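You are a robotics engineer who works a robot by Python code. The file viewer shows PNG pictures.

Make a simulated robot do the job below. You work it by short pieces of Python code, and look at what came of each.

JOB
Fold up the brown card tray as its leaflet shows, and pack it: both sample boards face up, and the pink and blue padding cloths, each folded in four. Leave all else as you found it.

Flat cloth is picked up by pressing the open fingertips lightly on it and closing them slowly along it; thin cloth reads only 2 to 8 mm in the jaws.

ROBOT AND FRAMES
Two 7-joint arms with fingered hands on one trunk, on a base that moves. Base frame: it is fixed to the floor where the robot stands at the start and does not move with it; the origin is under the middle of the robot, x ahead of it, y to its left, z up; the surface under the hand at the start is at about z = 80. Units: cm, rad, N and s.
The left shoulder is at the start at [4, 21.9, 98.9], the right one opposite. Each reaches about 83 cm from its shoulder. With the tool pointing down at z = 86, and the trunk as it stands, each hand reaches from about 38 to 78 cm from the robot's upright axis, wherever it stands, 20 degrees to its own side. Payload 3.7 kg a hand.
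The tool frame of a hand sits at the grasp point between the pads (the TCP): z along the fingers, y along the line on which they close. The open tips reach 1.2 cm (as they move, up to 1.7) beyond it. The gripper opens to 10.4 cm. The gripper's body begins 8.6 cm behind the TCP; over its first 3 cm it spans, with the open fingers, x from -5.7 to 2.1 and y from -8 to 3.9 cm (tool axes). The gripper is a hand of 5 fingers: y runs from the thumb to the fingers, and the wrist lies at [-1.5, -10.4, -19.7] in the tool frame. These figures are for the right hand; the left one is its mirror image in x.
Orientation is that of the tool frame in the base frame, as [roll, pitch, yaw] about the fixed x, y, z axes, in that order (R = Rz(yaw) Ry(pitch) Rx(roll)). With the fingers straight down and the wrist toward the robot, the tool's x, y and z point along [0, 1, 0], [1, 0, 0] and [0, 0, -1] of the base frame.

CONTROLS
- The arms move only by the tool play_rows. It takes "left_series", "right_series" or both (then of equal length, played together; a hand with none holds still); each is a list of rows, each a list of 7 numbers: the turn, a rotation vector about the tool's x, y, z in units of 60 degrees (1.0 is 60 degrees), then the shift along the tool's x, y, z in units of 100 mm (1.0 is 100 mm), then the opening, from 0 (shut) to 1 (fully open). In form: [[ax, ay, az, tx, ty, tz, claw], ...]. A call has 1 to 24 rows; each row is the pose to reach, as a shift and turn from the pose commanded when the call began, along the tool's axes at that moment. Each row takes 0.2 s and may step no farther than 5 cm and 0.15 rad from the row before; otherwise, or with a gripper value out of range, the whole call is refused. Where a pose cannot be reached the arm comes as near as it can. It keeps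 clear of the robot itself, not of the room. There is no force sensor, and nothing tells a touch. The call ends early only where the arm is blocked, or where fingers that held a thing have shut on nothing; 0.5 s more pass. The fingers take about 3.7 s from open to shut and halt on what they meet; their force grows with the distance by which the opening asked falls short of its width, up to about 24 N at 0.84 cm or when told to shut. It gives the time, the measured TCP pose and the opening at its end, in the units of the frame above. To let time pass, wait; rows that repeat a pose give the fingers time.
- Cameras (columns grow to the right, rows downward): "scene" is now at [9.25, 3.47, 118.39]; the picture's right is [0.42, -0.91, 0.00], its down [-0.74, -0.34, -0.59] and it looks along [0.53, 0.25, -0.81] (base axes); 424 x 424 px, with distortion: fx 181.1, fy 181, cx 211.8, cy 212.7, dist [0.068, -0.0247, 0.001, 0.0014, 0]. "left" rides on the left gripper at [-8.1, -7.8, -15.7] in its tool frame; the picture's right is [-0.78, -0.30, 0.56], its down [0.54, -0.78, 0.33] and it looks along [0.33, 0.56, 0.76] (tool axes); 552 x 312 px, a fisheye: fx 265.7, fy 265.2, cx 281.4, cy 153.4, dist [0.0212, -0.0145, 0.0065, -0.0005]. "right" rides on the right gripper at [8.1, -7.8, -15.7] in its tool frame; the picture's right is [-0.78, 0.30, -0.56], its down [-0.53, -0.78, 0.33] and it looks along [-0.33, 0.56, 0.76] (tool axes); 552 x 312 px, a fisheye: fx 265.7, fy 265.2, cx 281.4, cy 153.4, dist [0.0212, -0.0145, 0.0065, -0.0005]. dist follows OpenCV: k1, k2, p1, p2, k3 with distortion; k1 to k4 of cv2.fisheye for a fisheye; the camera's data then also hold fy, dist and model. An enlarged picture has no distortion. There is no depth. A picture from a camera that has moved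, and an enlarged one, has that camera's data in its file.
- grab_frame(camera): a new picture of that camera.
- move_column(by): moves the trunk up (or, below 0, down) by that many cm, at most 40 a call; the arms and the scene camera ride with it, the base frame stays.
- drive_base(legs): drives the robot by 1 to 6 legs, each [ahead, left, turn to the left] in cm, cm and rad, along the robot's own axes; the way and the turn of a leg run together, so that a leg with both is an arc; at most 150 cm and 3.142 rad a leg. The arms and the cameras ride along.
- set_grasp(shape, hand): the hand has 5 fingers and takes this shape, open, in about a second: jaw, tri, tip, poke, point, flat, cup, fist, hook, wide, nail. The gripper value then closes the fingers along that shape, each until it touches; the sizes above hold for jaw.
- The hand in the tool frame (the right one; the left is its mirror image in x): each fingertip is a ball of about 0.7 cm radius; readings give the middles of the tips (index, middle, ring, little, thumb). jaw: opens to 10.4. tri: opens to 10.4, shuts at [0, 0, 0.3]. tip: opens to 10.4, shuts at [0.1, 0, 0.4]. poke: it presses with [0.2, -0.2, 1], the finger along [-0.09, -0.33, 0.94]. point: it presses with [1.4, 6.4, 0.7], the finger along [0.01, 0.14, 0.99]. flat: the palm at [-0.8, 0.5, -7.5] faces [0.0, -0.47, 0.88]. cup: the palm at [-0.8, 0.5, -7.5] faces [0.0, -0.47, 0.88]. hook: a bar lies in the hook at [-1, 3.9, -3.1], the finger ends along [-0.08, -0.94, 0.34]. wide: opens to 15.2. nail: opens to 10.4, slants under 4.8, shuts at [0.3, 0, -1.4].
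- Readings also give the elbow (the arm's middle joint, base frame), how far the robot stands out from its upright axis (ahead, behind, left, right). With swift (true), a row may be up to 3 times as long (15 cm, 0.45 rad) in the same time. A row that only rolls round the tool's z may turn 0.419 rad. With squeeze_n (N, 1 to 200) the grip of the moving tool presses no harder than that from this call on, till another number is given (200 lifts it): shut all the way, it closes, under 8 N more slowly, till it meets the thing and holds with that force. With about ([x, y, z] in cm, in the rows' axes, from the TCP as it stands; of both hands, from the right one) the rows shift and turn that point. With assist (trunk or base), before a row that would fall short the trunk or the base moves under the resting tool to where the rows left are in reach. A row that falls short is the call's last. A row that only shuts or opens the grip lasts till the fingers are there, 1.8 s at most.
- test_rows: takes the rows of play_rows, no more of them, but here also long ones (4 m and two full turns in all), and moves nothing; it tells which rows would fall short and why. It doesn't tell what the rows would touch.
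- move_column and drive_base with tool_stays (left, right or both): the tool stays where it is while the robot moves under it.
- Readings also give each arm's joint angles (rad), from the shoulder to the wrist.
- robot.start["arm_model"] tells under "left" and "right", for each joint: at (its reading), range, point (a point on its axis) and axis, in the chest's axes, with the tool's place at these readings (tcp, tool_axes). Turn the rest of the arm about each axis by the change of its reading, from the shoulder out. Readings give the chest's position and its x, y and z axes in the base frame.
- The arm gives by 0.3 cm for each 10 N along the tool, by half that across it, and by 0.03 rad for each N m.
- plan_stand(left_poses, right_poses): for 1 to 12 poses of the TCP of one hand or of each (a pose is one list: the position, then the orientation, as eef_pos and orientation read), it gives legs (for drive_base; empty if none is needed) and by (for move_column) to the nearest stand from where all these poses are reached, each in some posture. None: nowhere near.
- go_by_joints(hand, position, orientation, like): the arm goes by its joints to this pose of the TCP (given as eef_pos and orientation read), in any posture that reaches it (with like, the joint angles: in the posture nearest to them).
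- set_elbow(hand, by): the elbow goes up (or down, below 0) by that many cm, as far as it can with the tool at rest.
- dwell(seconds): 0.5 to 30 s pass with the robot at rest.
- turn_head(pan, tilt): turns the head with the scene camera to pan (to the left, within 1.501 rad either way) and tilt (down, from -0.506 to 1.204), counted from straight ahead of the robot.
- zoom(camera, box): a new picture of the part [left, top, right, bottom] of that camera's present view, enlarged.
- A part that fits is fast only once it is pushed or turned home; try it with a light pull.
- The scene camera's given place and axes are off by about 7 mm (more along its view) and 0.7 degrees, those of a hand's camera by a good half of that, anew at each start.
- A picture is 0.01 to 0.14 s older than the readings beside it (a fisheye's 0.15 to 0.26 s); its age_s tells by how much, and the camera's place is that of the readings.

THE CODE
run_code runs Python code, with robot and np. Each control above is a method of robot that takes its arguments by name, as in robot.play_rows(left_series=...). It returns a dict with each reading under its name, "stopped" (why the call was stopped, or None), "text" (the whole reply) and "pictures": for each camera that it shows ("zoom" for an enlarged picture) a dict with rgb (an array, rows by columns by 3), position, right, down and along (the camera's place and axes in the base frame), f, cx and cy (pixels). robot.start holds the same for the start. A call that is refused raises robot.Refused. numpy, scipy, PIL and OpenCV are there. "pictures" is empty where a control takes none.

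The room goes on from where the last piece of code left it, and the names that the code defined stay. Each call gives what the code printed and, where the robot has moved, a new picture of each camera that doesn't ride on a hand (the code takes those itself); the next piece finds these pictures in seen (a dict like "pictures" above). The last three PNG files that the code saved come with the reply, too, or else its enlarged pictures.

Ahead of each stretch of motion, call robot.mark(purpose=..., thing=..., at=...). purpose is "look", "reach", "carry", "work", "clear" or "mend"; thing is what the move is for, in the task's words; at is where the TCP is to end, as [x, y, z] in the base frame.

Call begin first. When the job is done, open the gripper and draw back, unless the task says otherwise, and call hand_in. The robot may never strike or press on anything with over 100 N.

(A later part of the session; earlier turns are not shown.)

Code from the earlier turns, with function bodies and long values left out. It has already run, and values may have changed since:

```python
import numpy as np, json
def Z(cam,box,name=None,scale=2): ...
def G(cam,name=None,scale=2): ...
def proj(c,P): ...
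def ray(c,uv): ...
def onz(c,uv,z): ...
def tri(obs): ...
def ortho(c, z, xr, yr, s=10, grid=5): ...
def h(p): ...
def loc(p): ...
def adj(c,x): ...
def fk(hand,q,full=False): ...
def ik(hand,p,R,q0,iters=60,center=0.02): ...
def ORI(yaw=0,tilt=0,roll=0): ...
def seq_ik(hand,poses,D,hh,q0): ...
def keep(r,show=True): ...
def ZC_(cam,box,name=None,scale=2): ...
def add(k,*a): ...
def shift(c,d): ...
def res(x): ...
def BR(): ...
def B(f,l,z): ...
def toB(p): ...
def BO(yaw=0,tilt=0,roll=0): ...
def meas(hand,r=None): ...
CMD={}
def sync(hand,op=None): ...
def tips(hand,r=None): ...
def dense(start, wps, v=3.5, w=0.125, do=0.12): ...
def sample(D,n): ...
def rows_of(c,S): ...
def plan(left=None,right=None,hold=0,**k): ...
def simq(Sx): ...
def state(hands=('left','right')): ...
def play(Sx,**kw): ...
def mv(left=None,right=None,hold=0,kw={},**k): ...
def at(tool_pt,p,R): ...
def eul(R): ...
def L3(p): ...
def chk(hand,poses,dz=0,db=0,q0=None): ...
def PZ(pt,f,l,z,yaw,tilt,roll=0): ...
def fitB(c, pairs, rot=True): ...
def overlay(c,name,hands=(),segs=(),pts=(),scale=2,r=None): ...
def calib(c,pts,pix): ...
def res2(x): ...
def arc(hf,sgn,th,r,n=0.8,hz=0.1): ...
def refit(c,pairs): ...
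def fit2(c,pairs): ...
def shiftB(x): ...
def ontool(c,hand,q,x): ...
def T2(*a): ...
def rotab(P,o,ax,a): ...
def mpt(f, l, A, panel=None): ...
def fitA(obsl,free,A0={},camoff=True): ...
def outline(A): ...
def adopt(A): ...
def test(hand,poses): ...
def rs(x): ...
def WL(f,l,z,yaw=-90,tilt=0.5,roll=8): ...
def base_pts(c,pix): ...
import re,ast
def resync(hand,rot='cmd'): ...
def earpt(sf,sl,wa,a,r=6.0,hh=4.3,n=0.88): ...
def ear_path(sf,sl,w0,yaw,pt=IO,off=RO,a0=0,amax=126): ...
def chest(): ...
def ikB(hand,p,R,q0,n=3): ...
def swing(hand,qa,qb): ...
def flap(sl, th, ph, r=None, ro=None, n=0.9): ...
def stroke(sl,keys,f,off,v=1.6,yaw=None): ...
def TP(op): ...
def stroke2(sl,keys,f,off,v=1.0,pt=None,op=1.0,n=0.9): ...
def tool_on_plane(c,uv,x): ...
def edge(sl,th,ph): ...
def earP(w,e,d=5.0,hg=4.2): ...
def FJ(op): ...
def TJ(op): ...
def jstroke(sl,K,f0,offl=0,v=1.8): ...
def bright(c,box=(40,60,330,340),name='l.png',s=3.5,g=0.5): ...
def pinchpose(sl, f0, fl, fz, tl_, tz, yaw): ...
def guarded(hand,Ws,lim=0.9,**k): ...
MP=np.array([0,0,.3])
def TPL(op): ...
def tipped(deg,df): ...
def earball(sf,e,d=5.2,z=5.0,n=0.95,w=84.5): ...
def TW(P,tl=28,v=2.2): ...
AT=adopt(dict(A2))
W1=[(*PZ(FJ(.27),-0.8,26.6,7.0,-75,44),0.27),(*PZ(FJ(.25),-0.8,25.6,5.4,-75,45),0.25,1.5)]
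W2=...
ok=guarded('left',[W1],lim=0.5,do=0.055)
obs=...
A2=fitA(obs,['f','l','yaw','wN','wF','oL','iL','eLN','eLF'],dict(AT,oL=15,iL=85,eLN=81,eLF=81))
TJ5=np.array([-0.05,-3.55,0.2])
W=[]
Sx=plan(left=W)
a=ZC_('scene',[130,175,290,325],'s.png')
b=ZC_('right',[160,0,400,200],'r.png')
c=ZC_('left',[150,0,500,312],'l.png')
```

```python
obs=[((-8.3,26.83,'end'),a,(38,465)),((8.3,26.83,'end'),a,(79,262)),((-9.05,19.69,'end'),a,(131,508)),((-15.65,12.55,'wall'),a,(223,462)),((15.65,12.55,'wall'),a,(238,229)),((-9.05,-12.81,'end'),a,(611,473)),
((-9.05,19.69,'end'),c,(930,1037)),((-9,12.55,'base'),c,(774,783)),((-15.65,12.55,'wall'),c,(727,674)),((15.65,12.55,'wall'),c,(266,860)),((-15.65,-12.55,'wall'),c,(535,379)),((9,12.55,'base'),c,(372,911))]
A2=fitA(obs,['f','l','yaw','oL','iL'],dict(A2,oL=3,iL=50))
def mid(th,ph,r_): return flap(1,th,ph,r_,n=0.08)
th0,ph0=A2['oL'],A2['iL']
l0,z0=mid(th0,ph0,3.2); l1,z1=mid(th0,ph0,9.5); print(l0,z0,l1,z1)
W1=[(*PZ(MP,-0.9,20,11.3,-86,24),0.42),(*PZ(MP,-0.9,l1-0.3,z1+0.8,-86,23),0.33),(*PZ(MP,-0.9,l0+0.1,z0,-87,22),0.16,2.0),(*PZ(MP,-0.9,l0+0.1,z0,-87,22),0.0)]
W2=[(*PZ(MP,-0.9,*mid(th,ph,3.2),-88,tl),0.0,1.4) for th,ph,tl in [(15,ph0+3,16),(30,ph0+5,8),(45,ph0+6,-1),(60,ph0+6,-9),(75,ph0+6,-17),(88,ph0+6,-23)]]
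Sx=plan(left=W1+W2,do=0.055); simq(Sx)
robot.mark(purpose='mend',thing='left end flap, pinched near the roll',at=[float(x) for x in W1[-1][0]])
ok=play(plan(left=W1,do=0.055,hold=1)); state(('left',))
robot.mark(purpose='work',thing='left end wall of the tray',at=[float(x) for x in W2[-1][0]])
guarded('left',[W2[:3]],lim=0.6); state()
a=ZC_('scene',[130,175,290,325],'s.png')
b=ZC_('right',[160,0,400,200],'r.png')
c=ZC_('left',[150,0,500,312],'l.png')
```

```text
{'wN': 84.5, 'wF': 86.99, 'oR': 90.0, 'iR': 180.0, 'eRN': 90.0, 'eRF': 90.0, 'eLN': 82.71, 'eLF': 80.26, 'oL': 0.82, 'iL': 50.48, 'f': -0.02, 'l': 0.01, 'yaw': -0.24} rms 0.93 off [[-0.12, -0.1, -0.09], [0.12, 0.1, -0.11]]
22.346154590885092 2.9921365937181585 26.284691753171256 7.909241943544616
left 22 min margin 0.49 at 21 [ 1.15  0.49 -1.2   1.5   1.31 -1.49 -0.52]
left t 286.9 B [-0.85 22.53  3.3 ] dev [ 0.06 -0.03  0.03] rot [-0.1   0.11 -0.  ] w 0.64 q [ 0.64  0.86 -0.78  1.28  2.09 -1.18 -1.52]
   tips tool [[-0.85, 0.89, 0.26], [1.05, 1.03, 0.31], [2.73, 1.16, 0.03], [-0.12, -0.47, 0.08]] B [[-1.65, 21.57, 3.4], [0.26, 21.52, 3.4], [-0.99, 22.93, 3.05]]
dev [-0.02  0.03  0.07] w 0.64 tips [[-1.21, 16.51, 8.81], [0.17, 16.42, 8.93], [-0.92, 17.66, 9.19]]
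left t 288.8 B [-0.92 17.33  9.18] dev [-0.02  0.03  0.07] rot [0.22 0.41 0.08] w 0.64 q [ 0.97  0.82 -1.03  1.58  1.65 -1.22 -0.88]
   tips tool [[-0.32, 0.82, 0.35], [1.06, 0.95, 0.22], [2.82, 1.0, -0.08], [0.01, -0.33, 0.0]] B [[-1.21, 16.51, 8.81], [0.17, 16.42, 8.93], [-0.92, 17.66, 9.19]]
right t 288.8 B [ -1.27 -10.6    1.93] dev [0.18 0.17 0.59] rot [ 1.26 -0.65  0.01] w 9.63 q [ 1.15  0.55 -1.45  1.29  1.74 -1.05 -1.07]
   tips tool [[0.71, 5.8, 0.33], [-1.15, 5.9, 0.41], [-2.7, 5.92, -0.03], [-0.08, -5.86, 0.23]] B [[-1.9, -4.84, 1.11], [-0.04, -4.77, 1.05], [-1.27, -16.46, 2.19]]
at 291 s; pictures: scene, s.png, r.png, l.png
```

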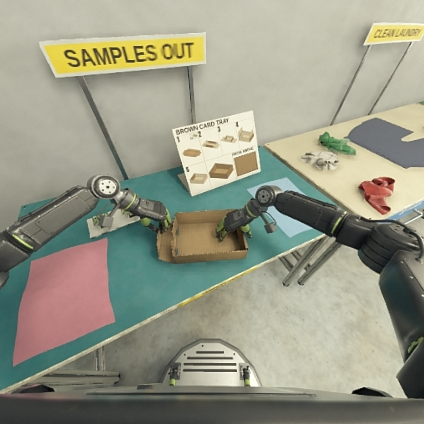

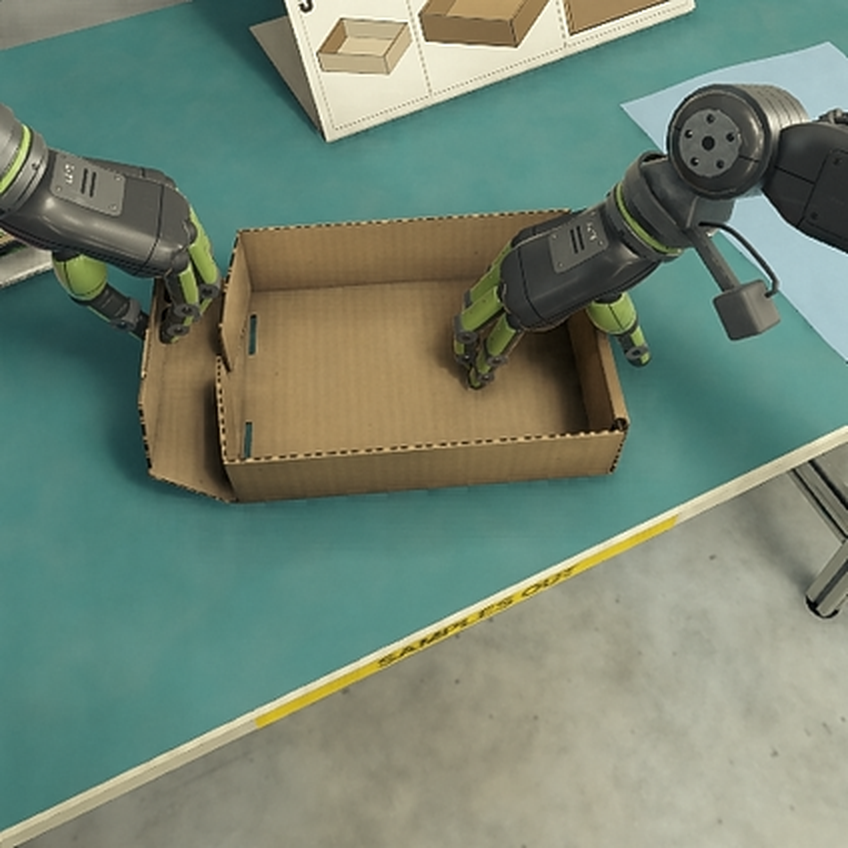

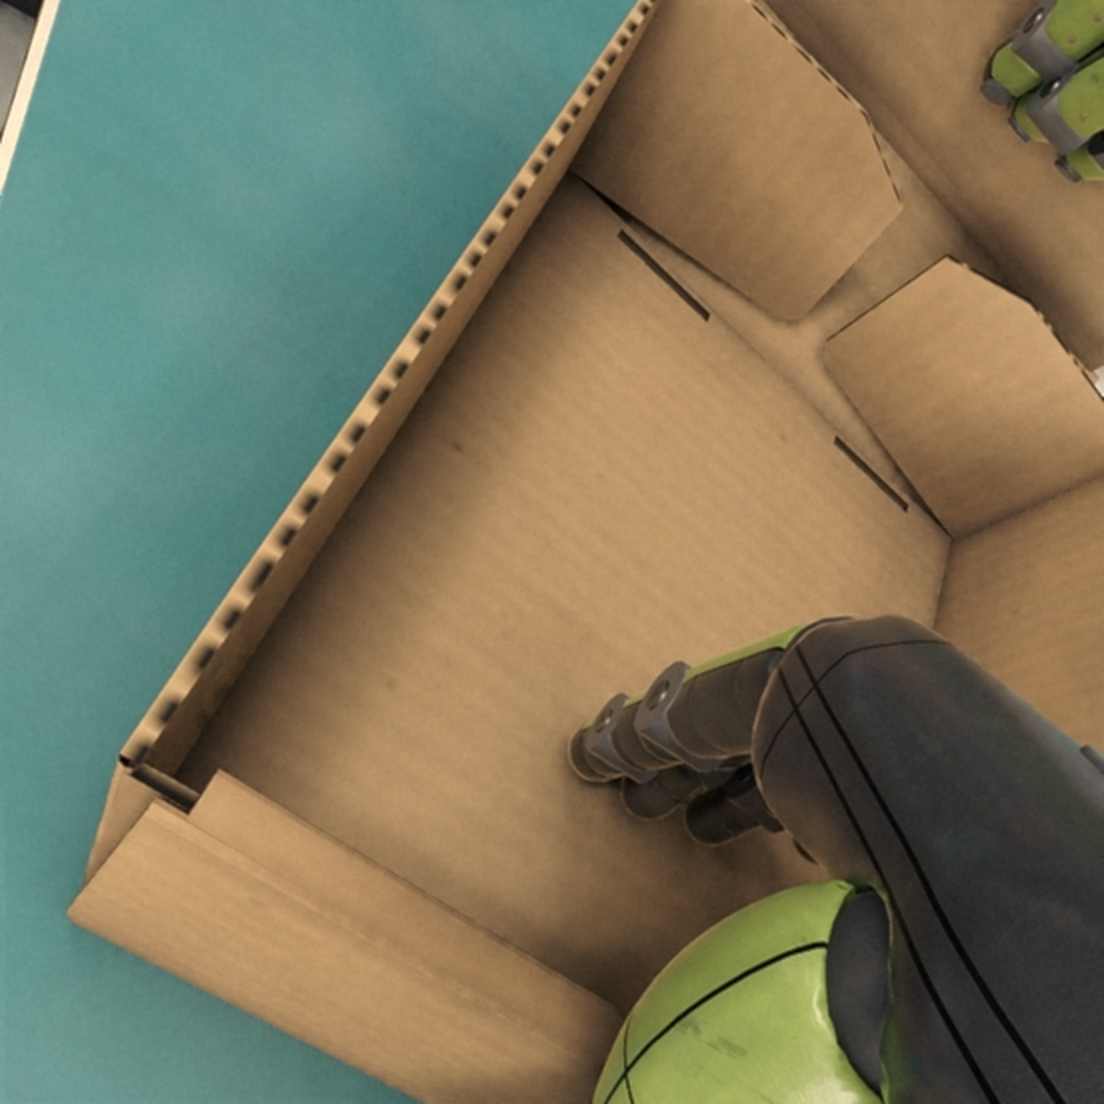

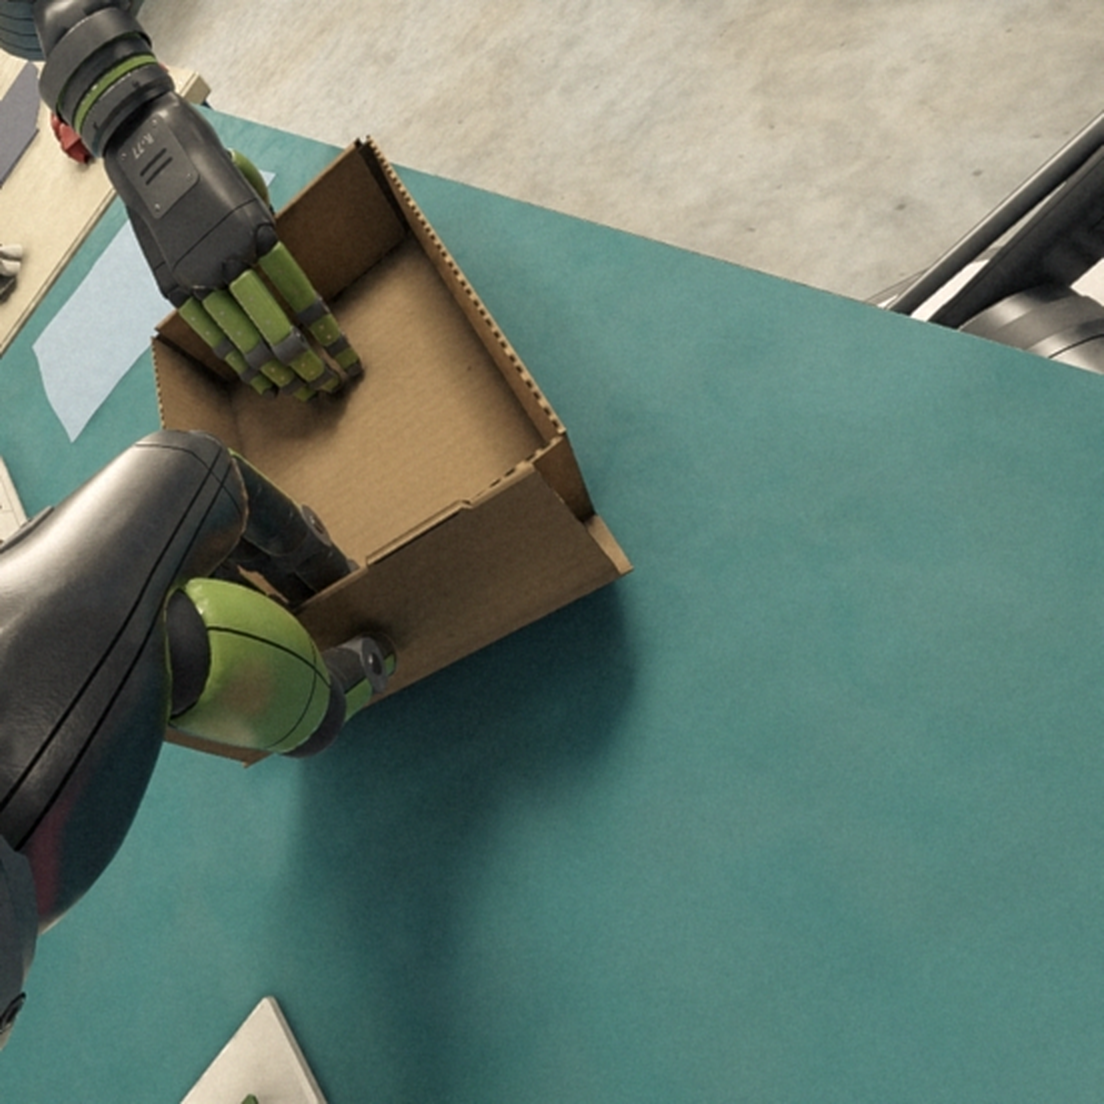

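```python
W2b=[(*PZ(MP,-0.9,*mid(th,ph,3.3),-88,tl),0.0,1.4) for th,ph,tl in [(60,ph0+5,-9),(75,ph0+5,-17),(89,ph0+5,-23)]]
ok=guarded('left',[W2b],lim=0.6)
a0=ZC_('scene',[130,175,290,325],'s0.png')
def TT(l,z,tl,op,v=1.8): return (*PZ(TJ(op),-0.9,l,z,-88,tl),op,v)
W3=[TT(*flap(1,76,53,3.3),-10,0.14),TT(*flap(1,60,51,3.3),6,0.32),TT(*flap(1,45,51,3.3),22,0.5),TT(20.0,6.6,34,0.66),TT(20.3,3.9,42,0.8),TT(*flap(1,36,51,ro=5.6),45,0.9)]
W4=[TT(*flap(1,th,51,ro=5.5),tl,1.0,1.4) for th,tl in [(50,47),(65,50),(78,53),(88,55)]]
Sx=plan(left=W3+W4,do=0.055); simq(Sx)
print([toB(w[0]+w[1]@TJ(w[2])).round(1).tolist() for w in W3+W4])
```

```text
dev [0.05 0.23 0.18] w 0.55 tips [[-1.53, 9.55, 9.47], [0.32, 9.49, 9.44], [-0.95, 10.46, 10.23]]
left 21 min margin 0.58 at 20 [ 0.43  0.41 -0.22  1.22  2.06 -1.4  -1.55]
[[-0.9, 13.0, 10.6], [-0.9, 16.0, 10.2], [-0.9, 18.4, 9.0], [-0.9, 20.0, 6.6], [-0.9, 20.3, 3.9], [-0.9, 17.9, 2.7], [-0.9, 17.0, 3.8], [-0.9, 15.9, 4.8], [-0.9, 14.8, 5.4], [-0.9, 13.9, 5.6]]
at 295 s; pictures: scene, s0.png
```

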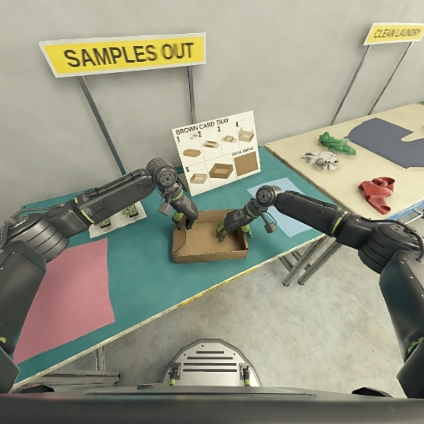

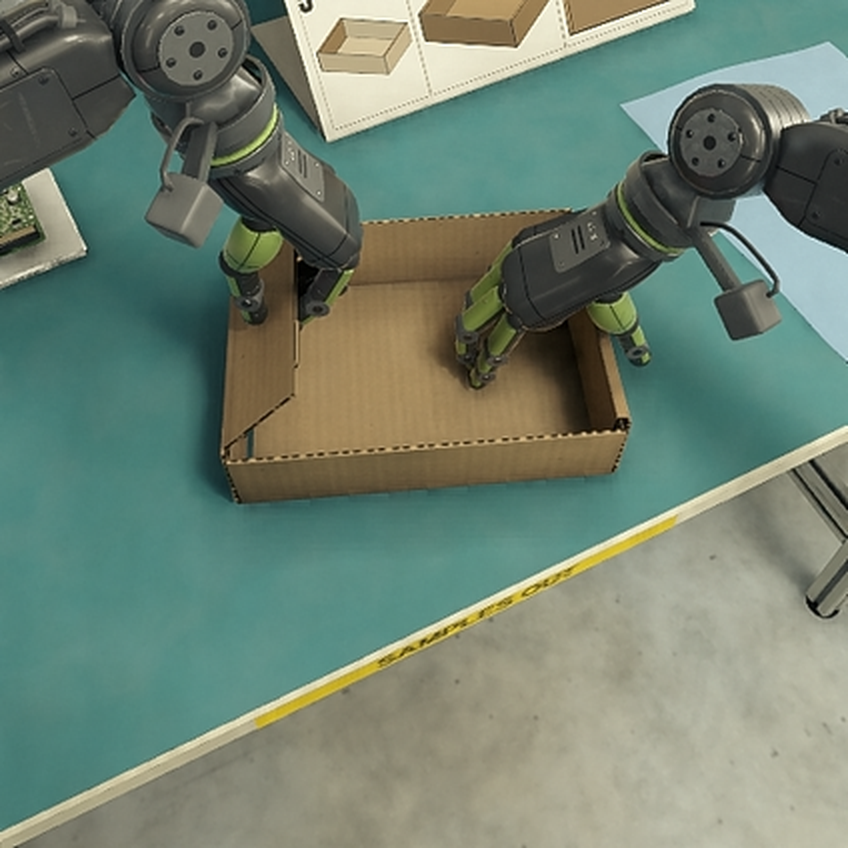

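```python
robot.mark(purpose='reach',thing='left outer wall of the tray',at=[float(x) for x in W3[-1][0]])
ok=guarded('left',[W3],lim=0.6,do=0.06)
a0=ZC_('scene',[130,175,290,325],'s0.png')
if ok:
    robot.mark(purpose='work',thing='left end wall of the tray',at=[float(x) for x in W4[-1][0]])
    guarded('left',[W4],lim=0.6,do=0.06)
state()
a=ZC_('scene',[130,175,290,325],'s.png')
c=ZC_('left',[150,0,500,312],'l.png')
```

```text
dev [-0.04 -0.04  0.04] w 9.43 tips [[-1.2, 10.01, 10.31], [0.51, 10.08, 10.4], [-0.94, 17.76, 2.73]]
dev [ 0.02  0.09 -0.02] w 9.86 tips [[-1.24, 7.09, 15.28], [0.43, 7.16, 15.1], [-0.95, 14.23, 5.46]]
left t 301.5 B [-0.77 10.75 10.66] dev [ 0.02  0.09 -0.02] rot [0.06 0.4  0.31] w 9.86 q [ 0.53  0.61 -0.59  1.24  2.42 -1.2  -1.69]
   tips tool [[-0.65, 5.87, 0.32], [1.02, 5.73, 0.42], [2.83, 5.99, -0.09], [0.0, -6.26, 0.14]] B [[-1.24, 7.09, 15.28], [0.43, 7.16, 15.1], [-0.95, 14.23, 5.46]]
right t 301.5 B [ -1.25 -10.69   1.95] dev [0.2  0.08 0.61] rot [ 1.26 -0.59  0.01] w 9.69 q [ 1.15  0.55 -1.45  1.29  1.74 -1.05 -1.08]
   tips tool [[0.71, 5.8, 0.33], [-1.1, 5.92, 0.47], [-2.7, 5.92, -0.03], [-0.08, -5.86, 0.23]] B [[-1.88, -4.93, 1.14], [-0.07, -4.84, 1.0], [-1.25, -16.55, 2.21]]
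at 303 s; pictures: scene, s0.png, s.png, l.png
```

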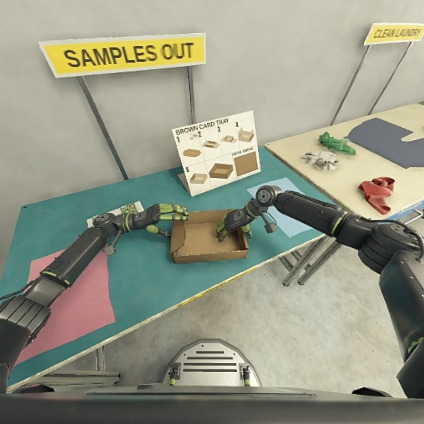

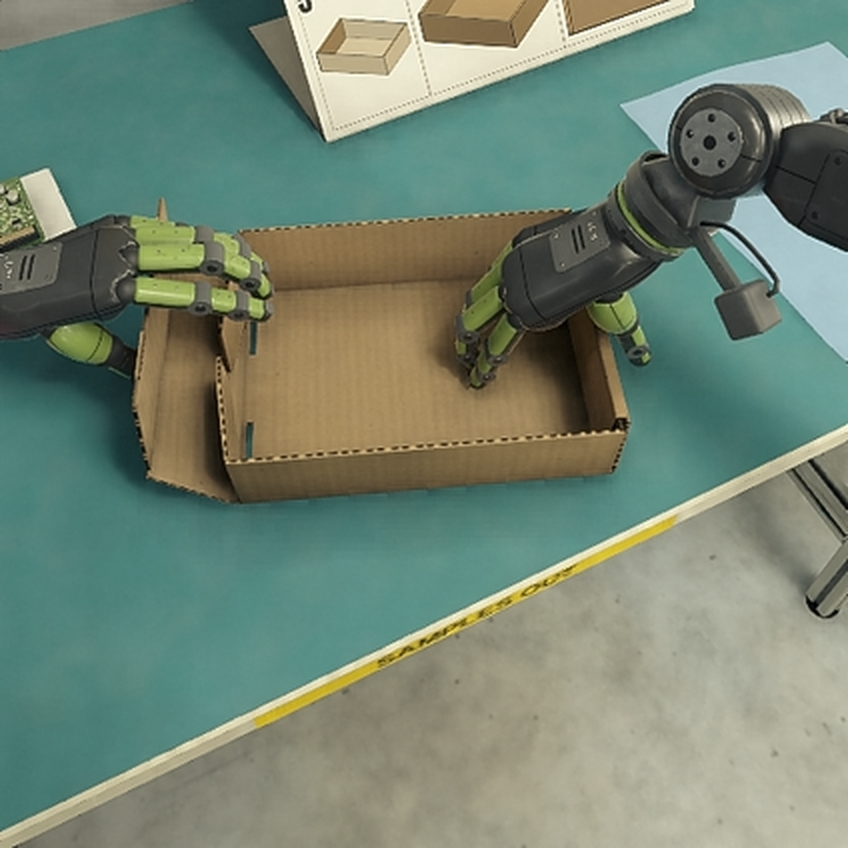

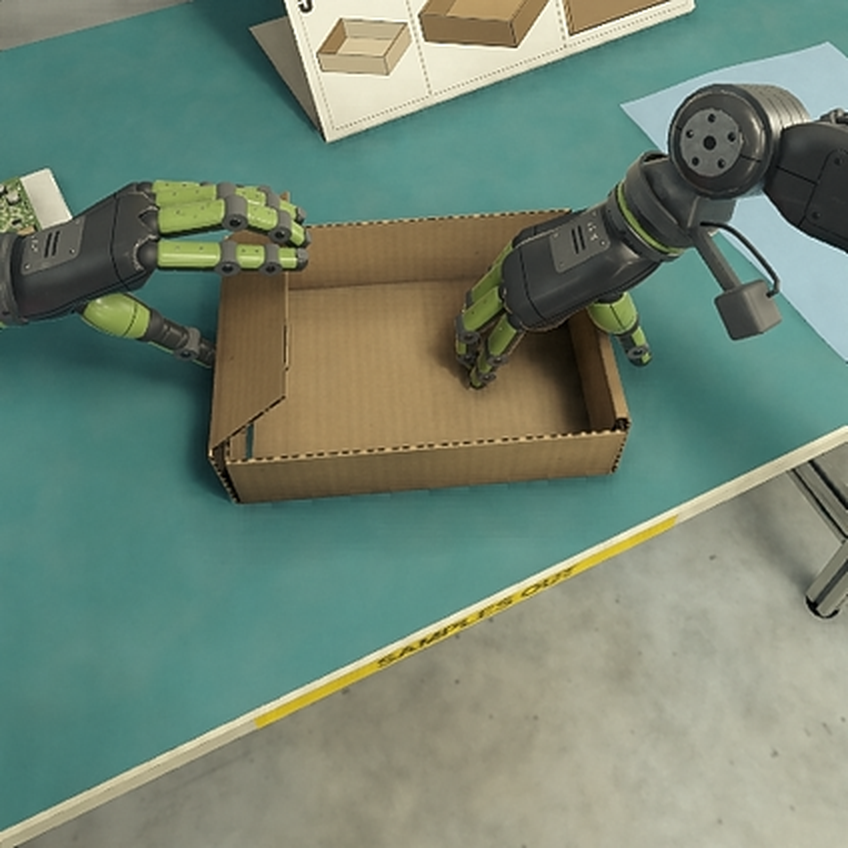

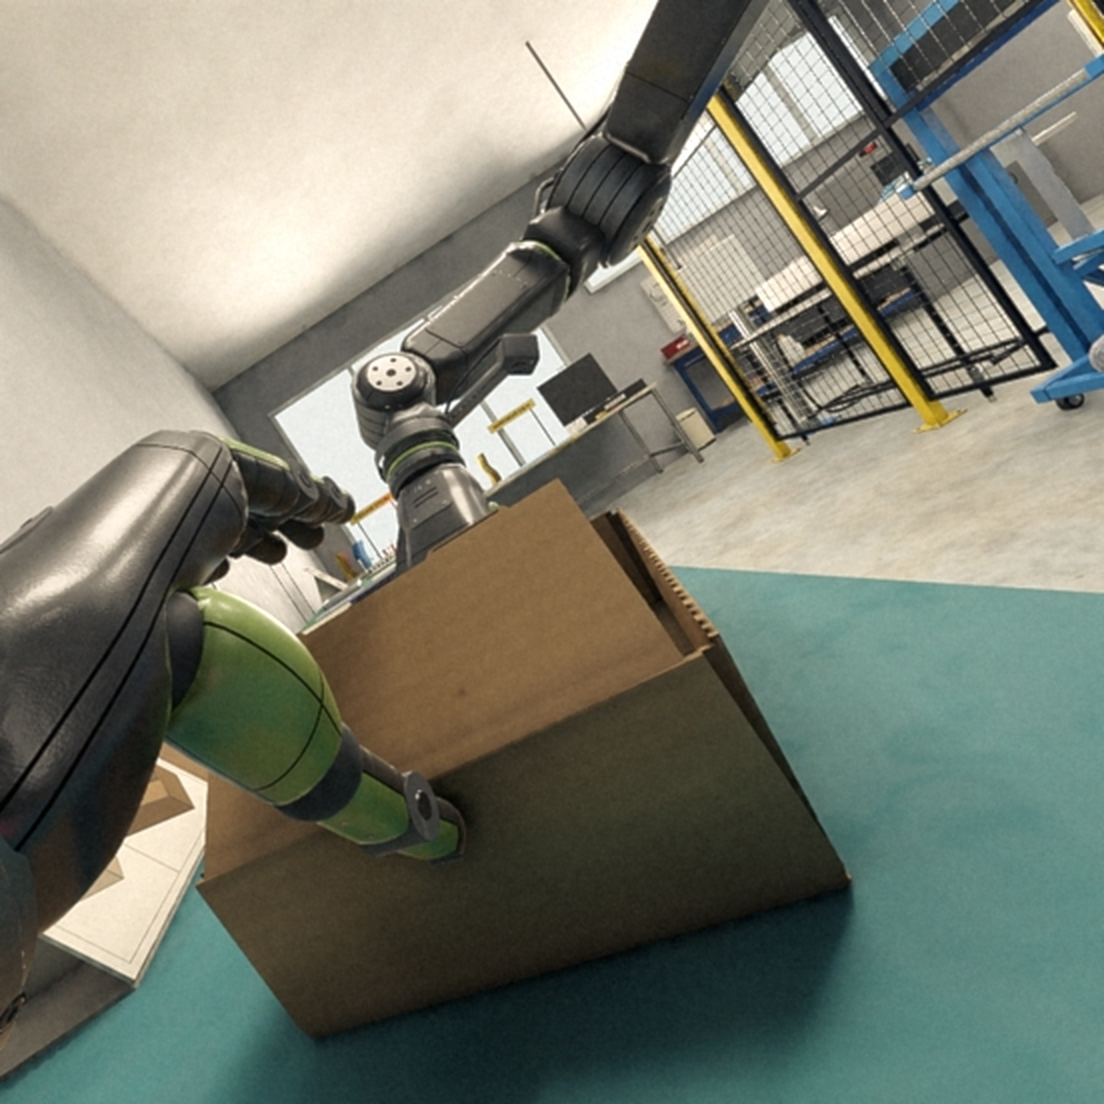

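```python
def lp(th,ph,r_,tl_,tz,dl=0.1,dz=-0.15,v=1.3):
    l,z=flap(1,th,ph,r_); w,tl=pinchpose(1,-0.9,l+dl,z+dz,tl_,tz,-89); print(ph,np.round([l,z,tl,w[2]],2),end=' | '); return (*w,v)
W=[lp(87,50,5.1,13.9,5.4,dz=0.2),lp(87,68,5.2,13.9,5.0),lp(87,85,5.2,13.9,4.5),lp(87,100,5.2,13.9,3.9,dl=0.25)]
robot.mark(purpose='work',thing='left inner wall of the tray',at=[float(x) for x in W[-1][0]])
guarded('left',[W],lim=0.6,do=0.055)
a=ZC_('scene',[130,175,290,325],'s.png')
b=ZC_('right',[160,0,400,200]); bright(b,(0,0,552,552),'r.png',s=2,g=0.7)
c=ZC_('left',[150,0,500,312],'l.png')
```

```text
50 [ 9.8  11.79 58.75  0.6 ] | 68 [ 8.49 10.62 45.88  0.59] | 85 [ 7.72  9.17 36.63  0.58] | 100 [ 7.41  7.75 30.71  0.55] | dev [0.02 0.1  0.06] w 7.71 tips [[-1.42, 6.71, 8.21], [0.32, 6.7, 8.33], [-1.01, 14.01, 3.74]]
at 308 s; pictures: scene, s.png, r.png, l.png
```

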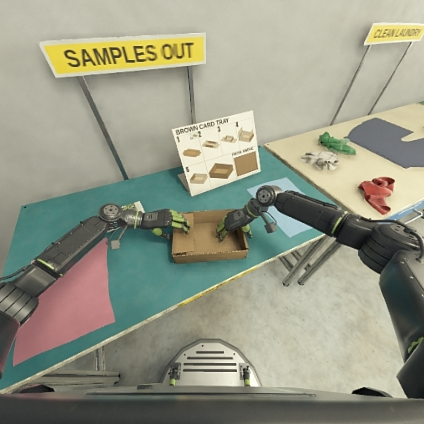

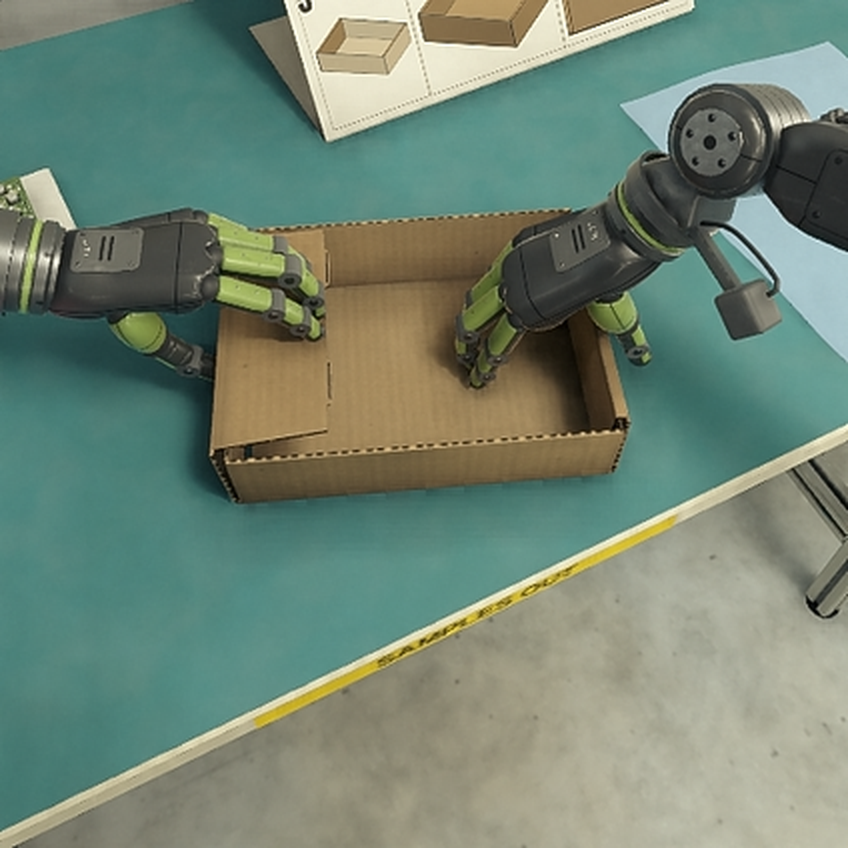

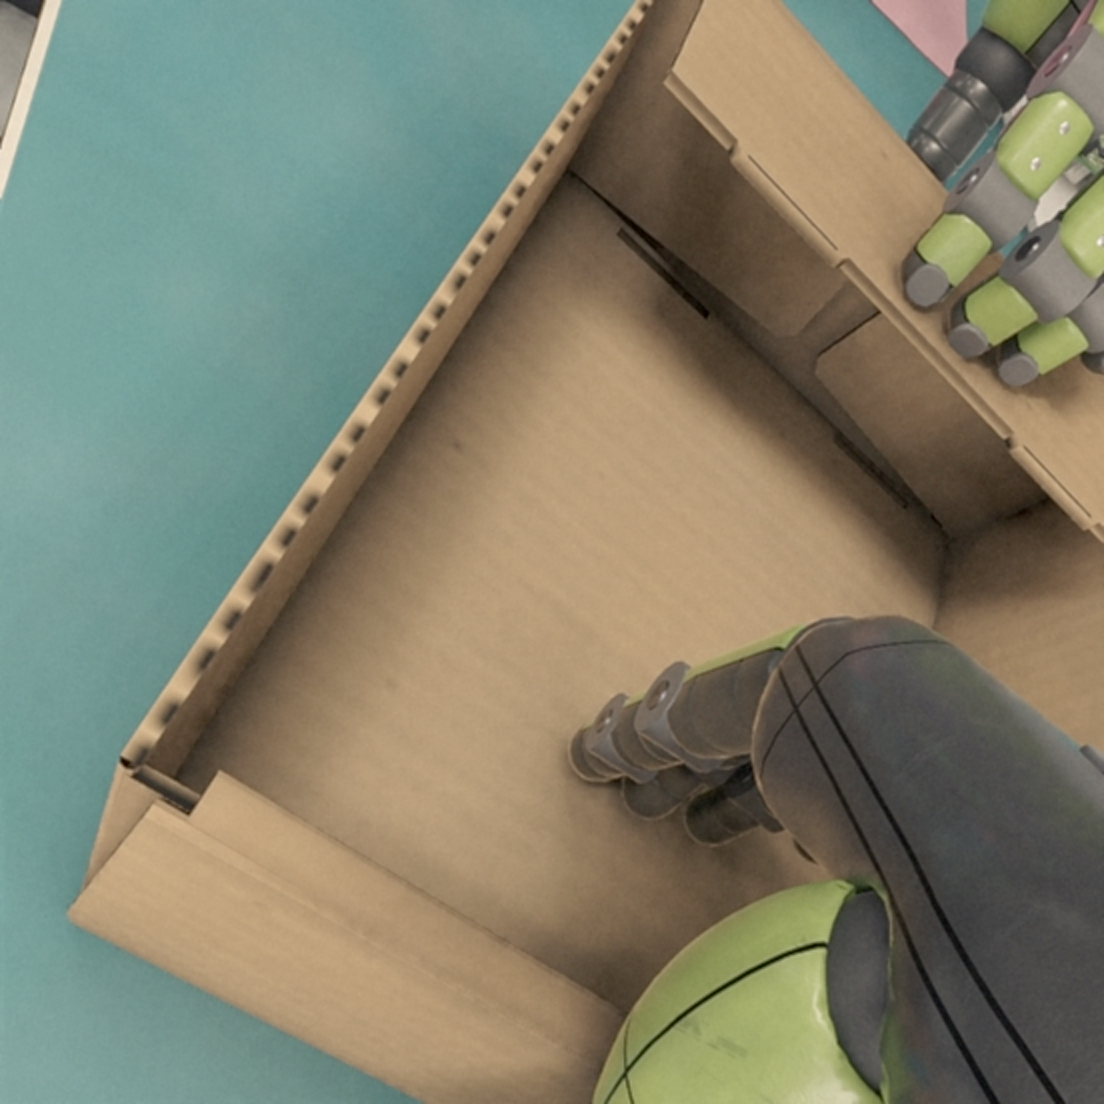

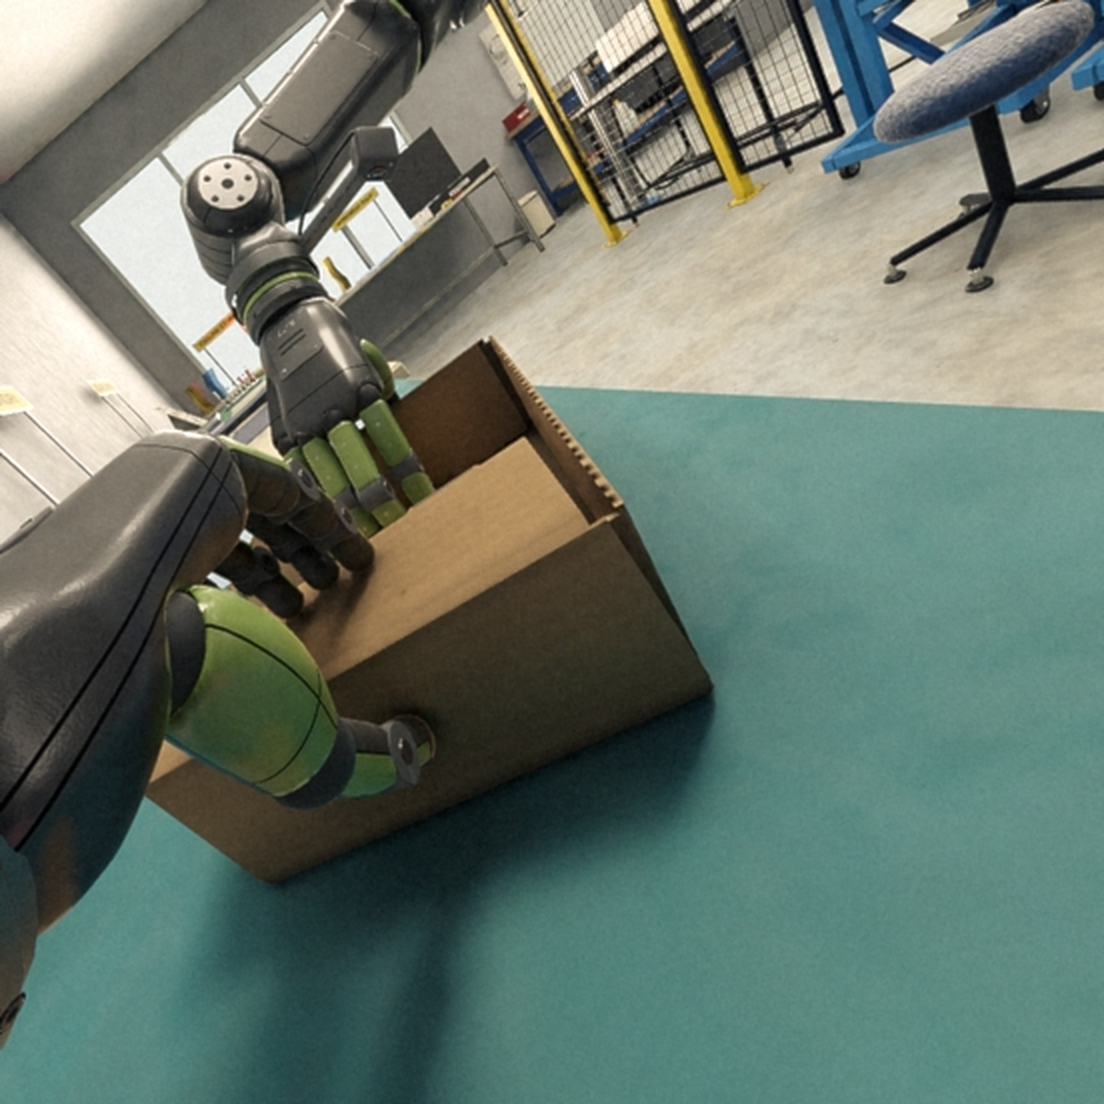

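```python
tx=robot.test_rows(left_series=[[0,0,0,0,0,0,float(CMD['left'][2])]])['text']; F=np.array(ast.literal_eval(re.search(r'left fingertips at the last pose.*?(\[\[.*?\]\])',tx).group(1))); print([toB(t).round(2) for t in F[[0,1,4]]])
Wa=[lp(88,115,5.0,13.85,3.6,dl=0.3,dz=-0.2,v=1.1),lp(88,130,5.0,13.8,3.4,dl=0.3,dz=-0.25,v=1.1)]
Wb=[lp(89,145,5.0,13.75,3.3,dl=0.3,dz=-0.25,v=1.0),lp(89,160,5.0,13.7,3.2,dl=0.3,dz=-0.2,v=1.0)]
Wc=[(*PZ(MP,-0.9,12.4,2.45,-89,-18),0.04,0.4),(*PZ(MP,-0.9,12.7,2.4,-89,-12),0.0,0.3)]
robot.mark(purpose='work',thing='left inner wall, tabs into the slots',at=[float(x) for x in Wc[-1][0]])
if guarded('left',[Wa,Wb],lim=0.9,do=0.05):
    mv(left=Wc,do=0.05,hold=3)
a=ZC_('scene',[130,175,290,325],'s.png')
b=ZC_('right',[260,0,400,110]); bright(b,(0,0,552,552),'r.png',s=2,g=0.6)
```

```text
[array([-1.49,  7.61,  7.58]), array([0.22, 7.55, 7.68]), array([-0.99, 13.68,  3.98])]
115 [ 7.55  6.3  22.61  0.48] | 130 [ 7.97  4.98 13.53  0.4 ] | 145 [8.64 3.75 2.37 0.32] | 160 [ 9.65  2.84 -8.53  0.22] | dev [0.06 0.08 0.24] w 4.58 tips [[-1.41, 8.0, 5.08], [0.29, 7.99, 5.14], [-0.92, 13.65, 3.72]]
dev [ 0.05 -0.07  0.11] w 3.62 tips [[-1.45, 9.18, 2.71], [0.31, 9.05, 2.65], [-0.91, 13.75, 3.48]]
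left t 315.6 B [-0.85 12.23  3.14] dev [ 0.05 -0.41  0.45] rot [-0.62 -0.12 -0.18] w 2.52 q [ 1.02  0.63 -1.23  1.48  1.43 -1.19 -0.74]
   tips tool [[-0.57, 2.02, 0.39], [1.15, 2.12, 0.28], [2.71, 2.01, 0.03], [-0.03, -1.38, 0.23]] B [[-1.39, 10.32, 2.36], [0.33, 10.22, 2.45], [-0.9, 13.63, 3.19]]
at 317 s; pictures: scene, s.png, r.png
```

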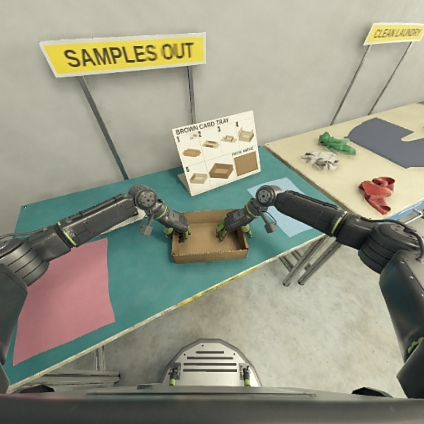

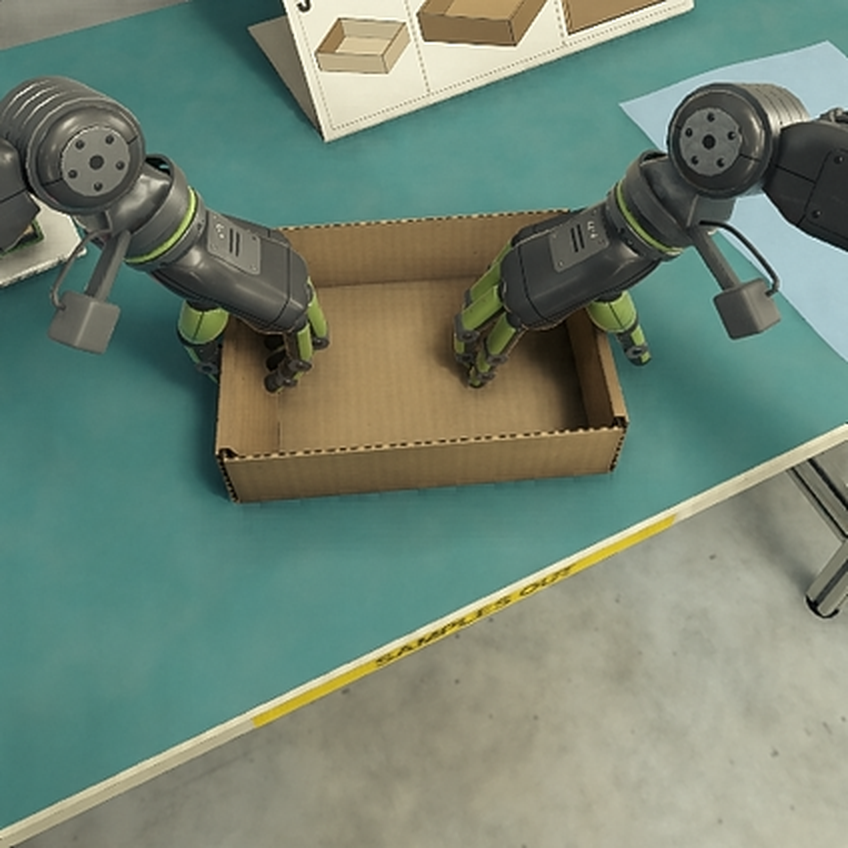

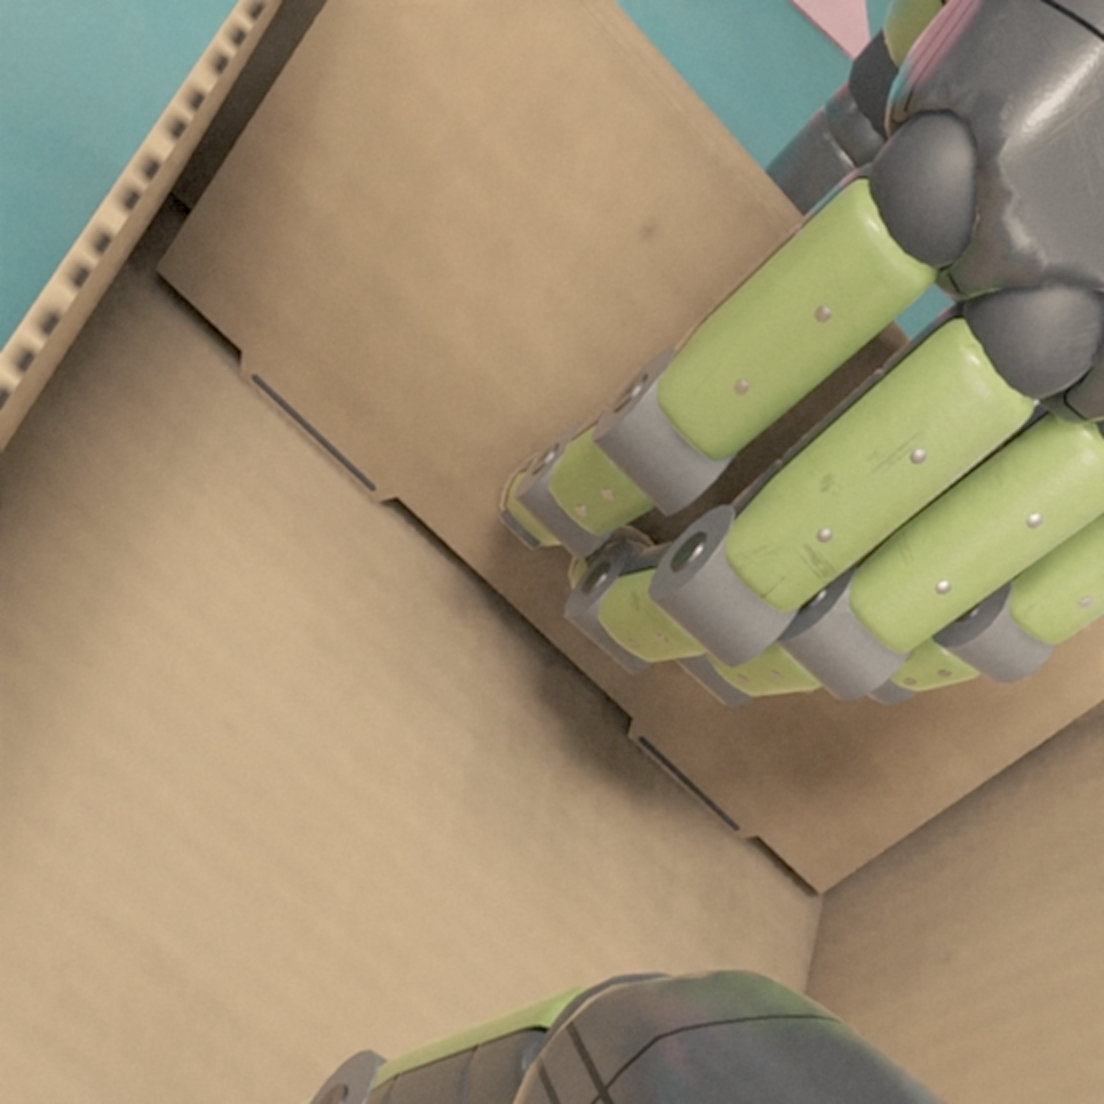

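```python
mv(left=[(*PZ(MP,-0.9,12.6,2.6,-89,6),0.0,0.3)],w=0.07,hold=3)
a=ZC_('scene',[160,215,210,275],'s.png')
b=ZC_('right',[260,0,400,110]); bright(b,(0,0,552,552),'r.png',s=2,g=0.6)
```

```text
left t 320.5 B [-0.89 12.9   2.92] dev [0.01 0.27 0.02] rot [ 0.52  0.29 -0.18] w 1.16 q [ 0.87  0.72 -1.07  1.45  1.69 -1.06 -1.04]
   tips tool [[-0.69, 1.17, 0.22], [1.12, 1.24, 0.33], [2.67, 1.4, -0.15], [0.03, -0.71, 0.07]] B [[-1.56, 11.71, 2.82], [0.25, 11.65, 2.7], [-0.87, 13.6, 2.78]]
at 322 s; pictures: scene, s.png, r.png
```

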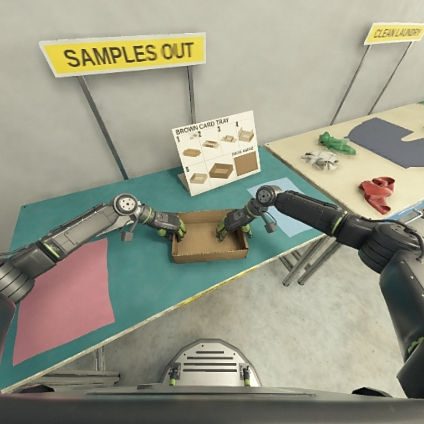

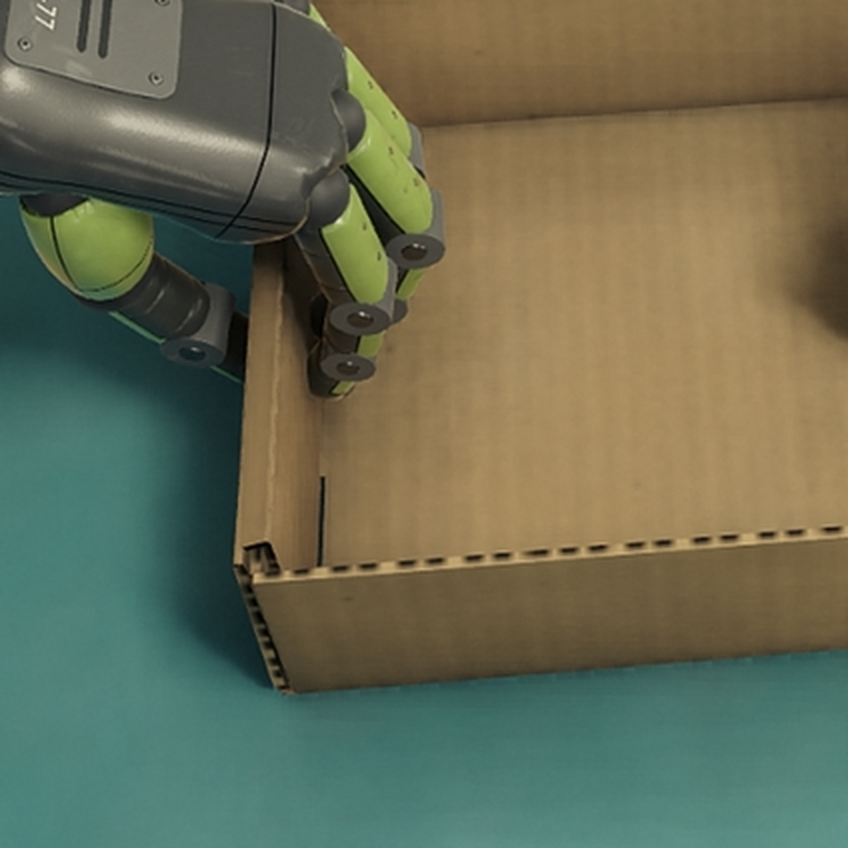

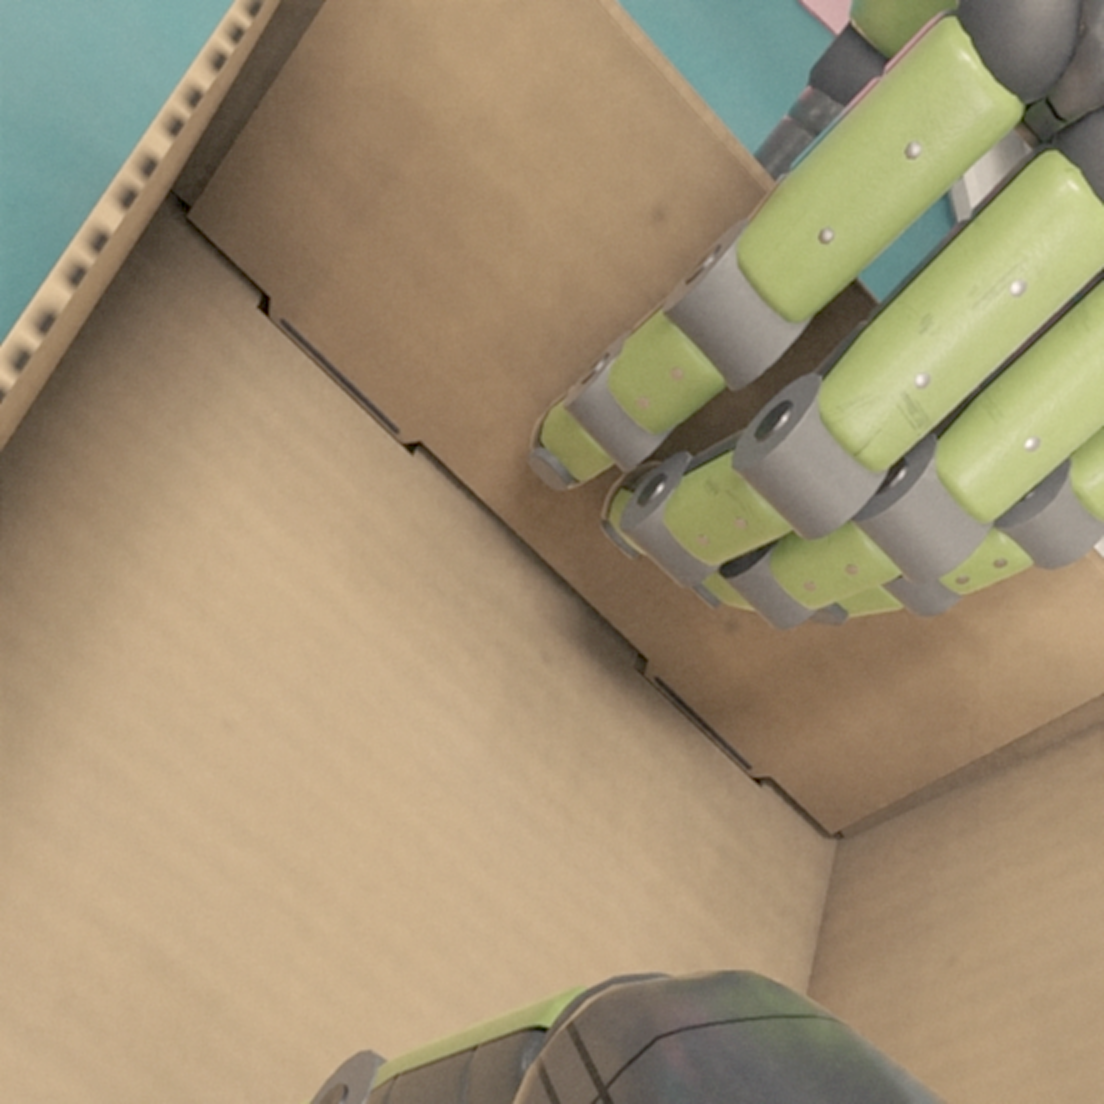

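```python
mv(left=[(*PZ(MP,-0.9,12.75,2.15,-89,-10),0.0,0.3)],w=0.07,hold=1)
b=ZC_('right',[270,20,340,80]); bright(b,(0,0,552,552),'r0.png',s=2,g=0.6)
robot.mark(purpose='work',thing='left inner wall, check that the tabs hold',at=[float(x) for x in PZ(MP,-0.9,12.7,2.8,-89,-8)[0]])
mv(left=[(*PZ(MP,-0.9,12.7,2.8,-89,-8),0.22,0.3)],do=0.055,hold=1)
b=ZC_('right',[270,20,340,80]); bright(b,(0,0,552,552),'r.png',s=2,g=0.6)
a=ZC_('scene',[160,195,260,280],'s.png')
```

```text
left t 324.8 B [-0.91 12.67  2.94] dev [-0.01 -0.02  0.49] rot [-0.11 -0.12  0.05] w 1.25 q [ 1.01  0.65 -1.23  1.48  1.46 -1.16 -0.77]
   tips tool [[-0.48, 1.02, 0.22], [1.08, 1.08, 0.24], [2.71, 1.07, -0.15], [0.0, -0.79, 0.22]] B [[-1.37, 11.7, 2.55], [0.19, 11.67, 2.52], [-0.92, 13.49, 2.86]]
left t 326.8 B [-0.94 12.61  3.06] dev [-0.04 -0.05 -0.04] rot [0.11 0.29 0.11] w 2.12 q [ 1.    0.66 -1.22  1.49  1.49 -1.15 -0.79]
   tips tool [[-0.54, 1.68, 0.22], [1.09, 1.72, 0.4], [2.68, 1.78, 0.01], [-0.12, -1.73, 0.28]] B [[-1.45, 10.97, 2.61], [0.18, 10.99, 2.42], [-1.09, 14.36, 3.03]]
at 328 s; pictures: scene, r0.png, r.png, s.png
```

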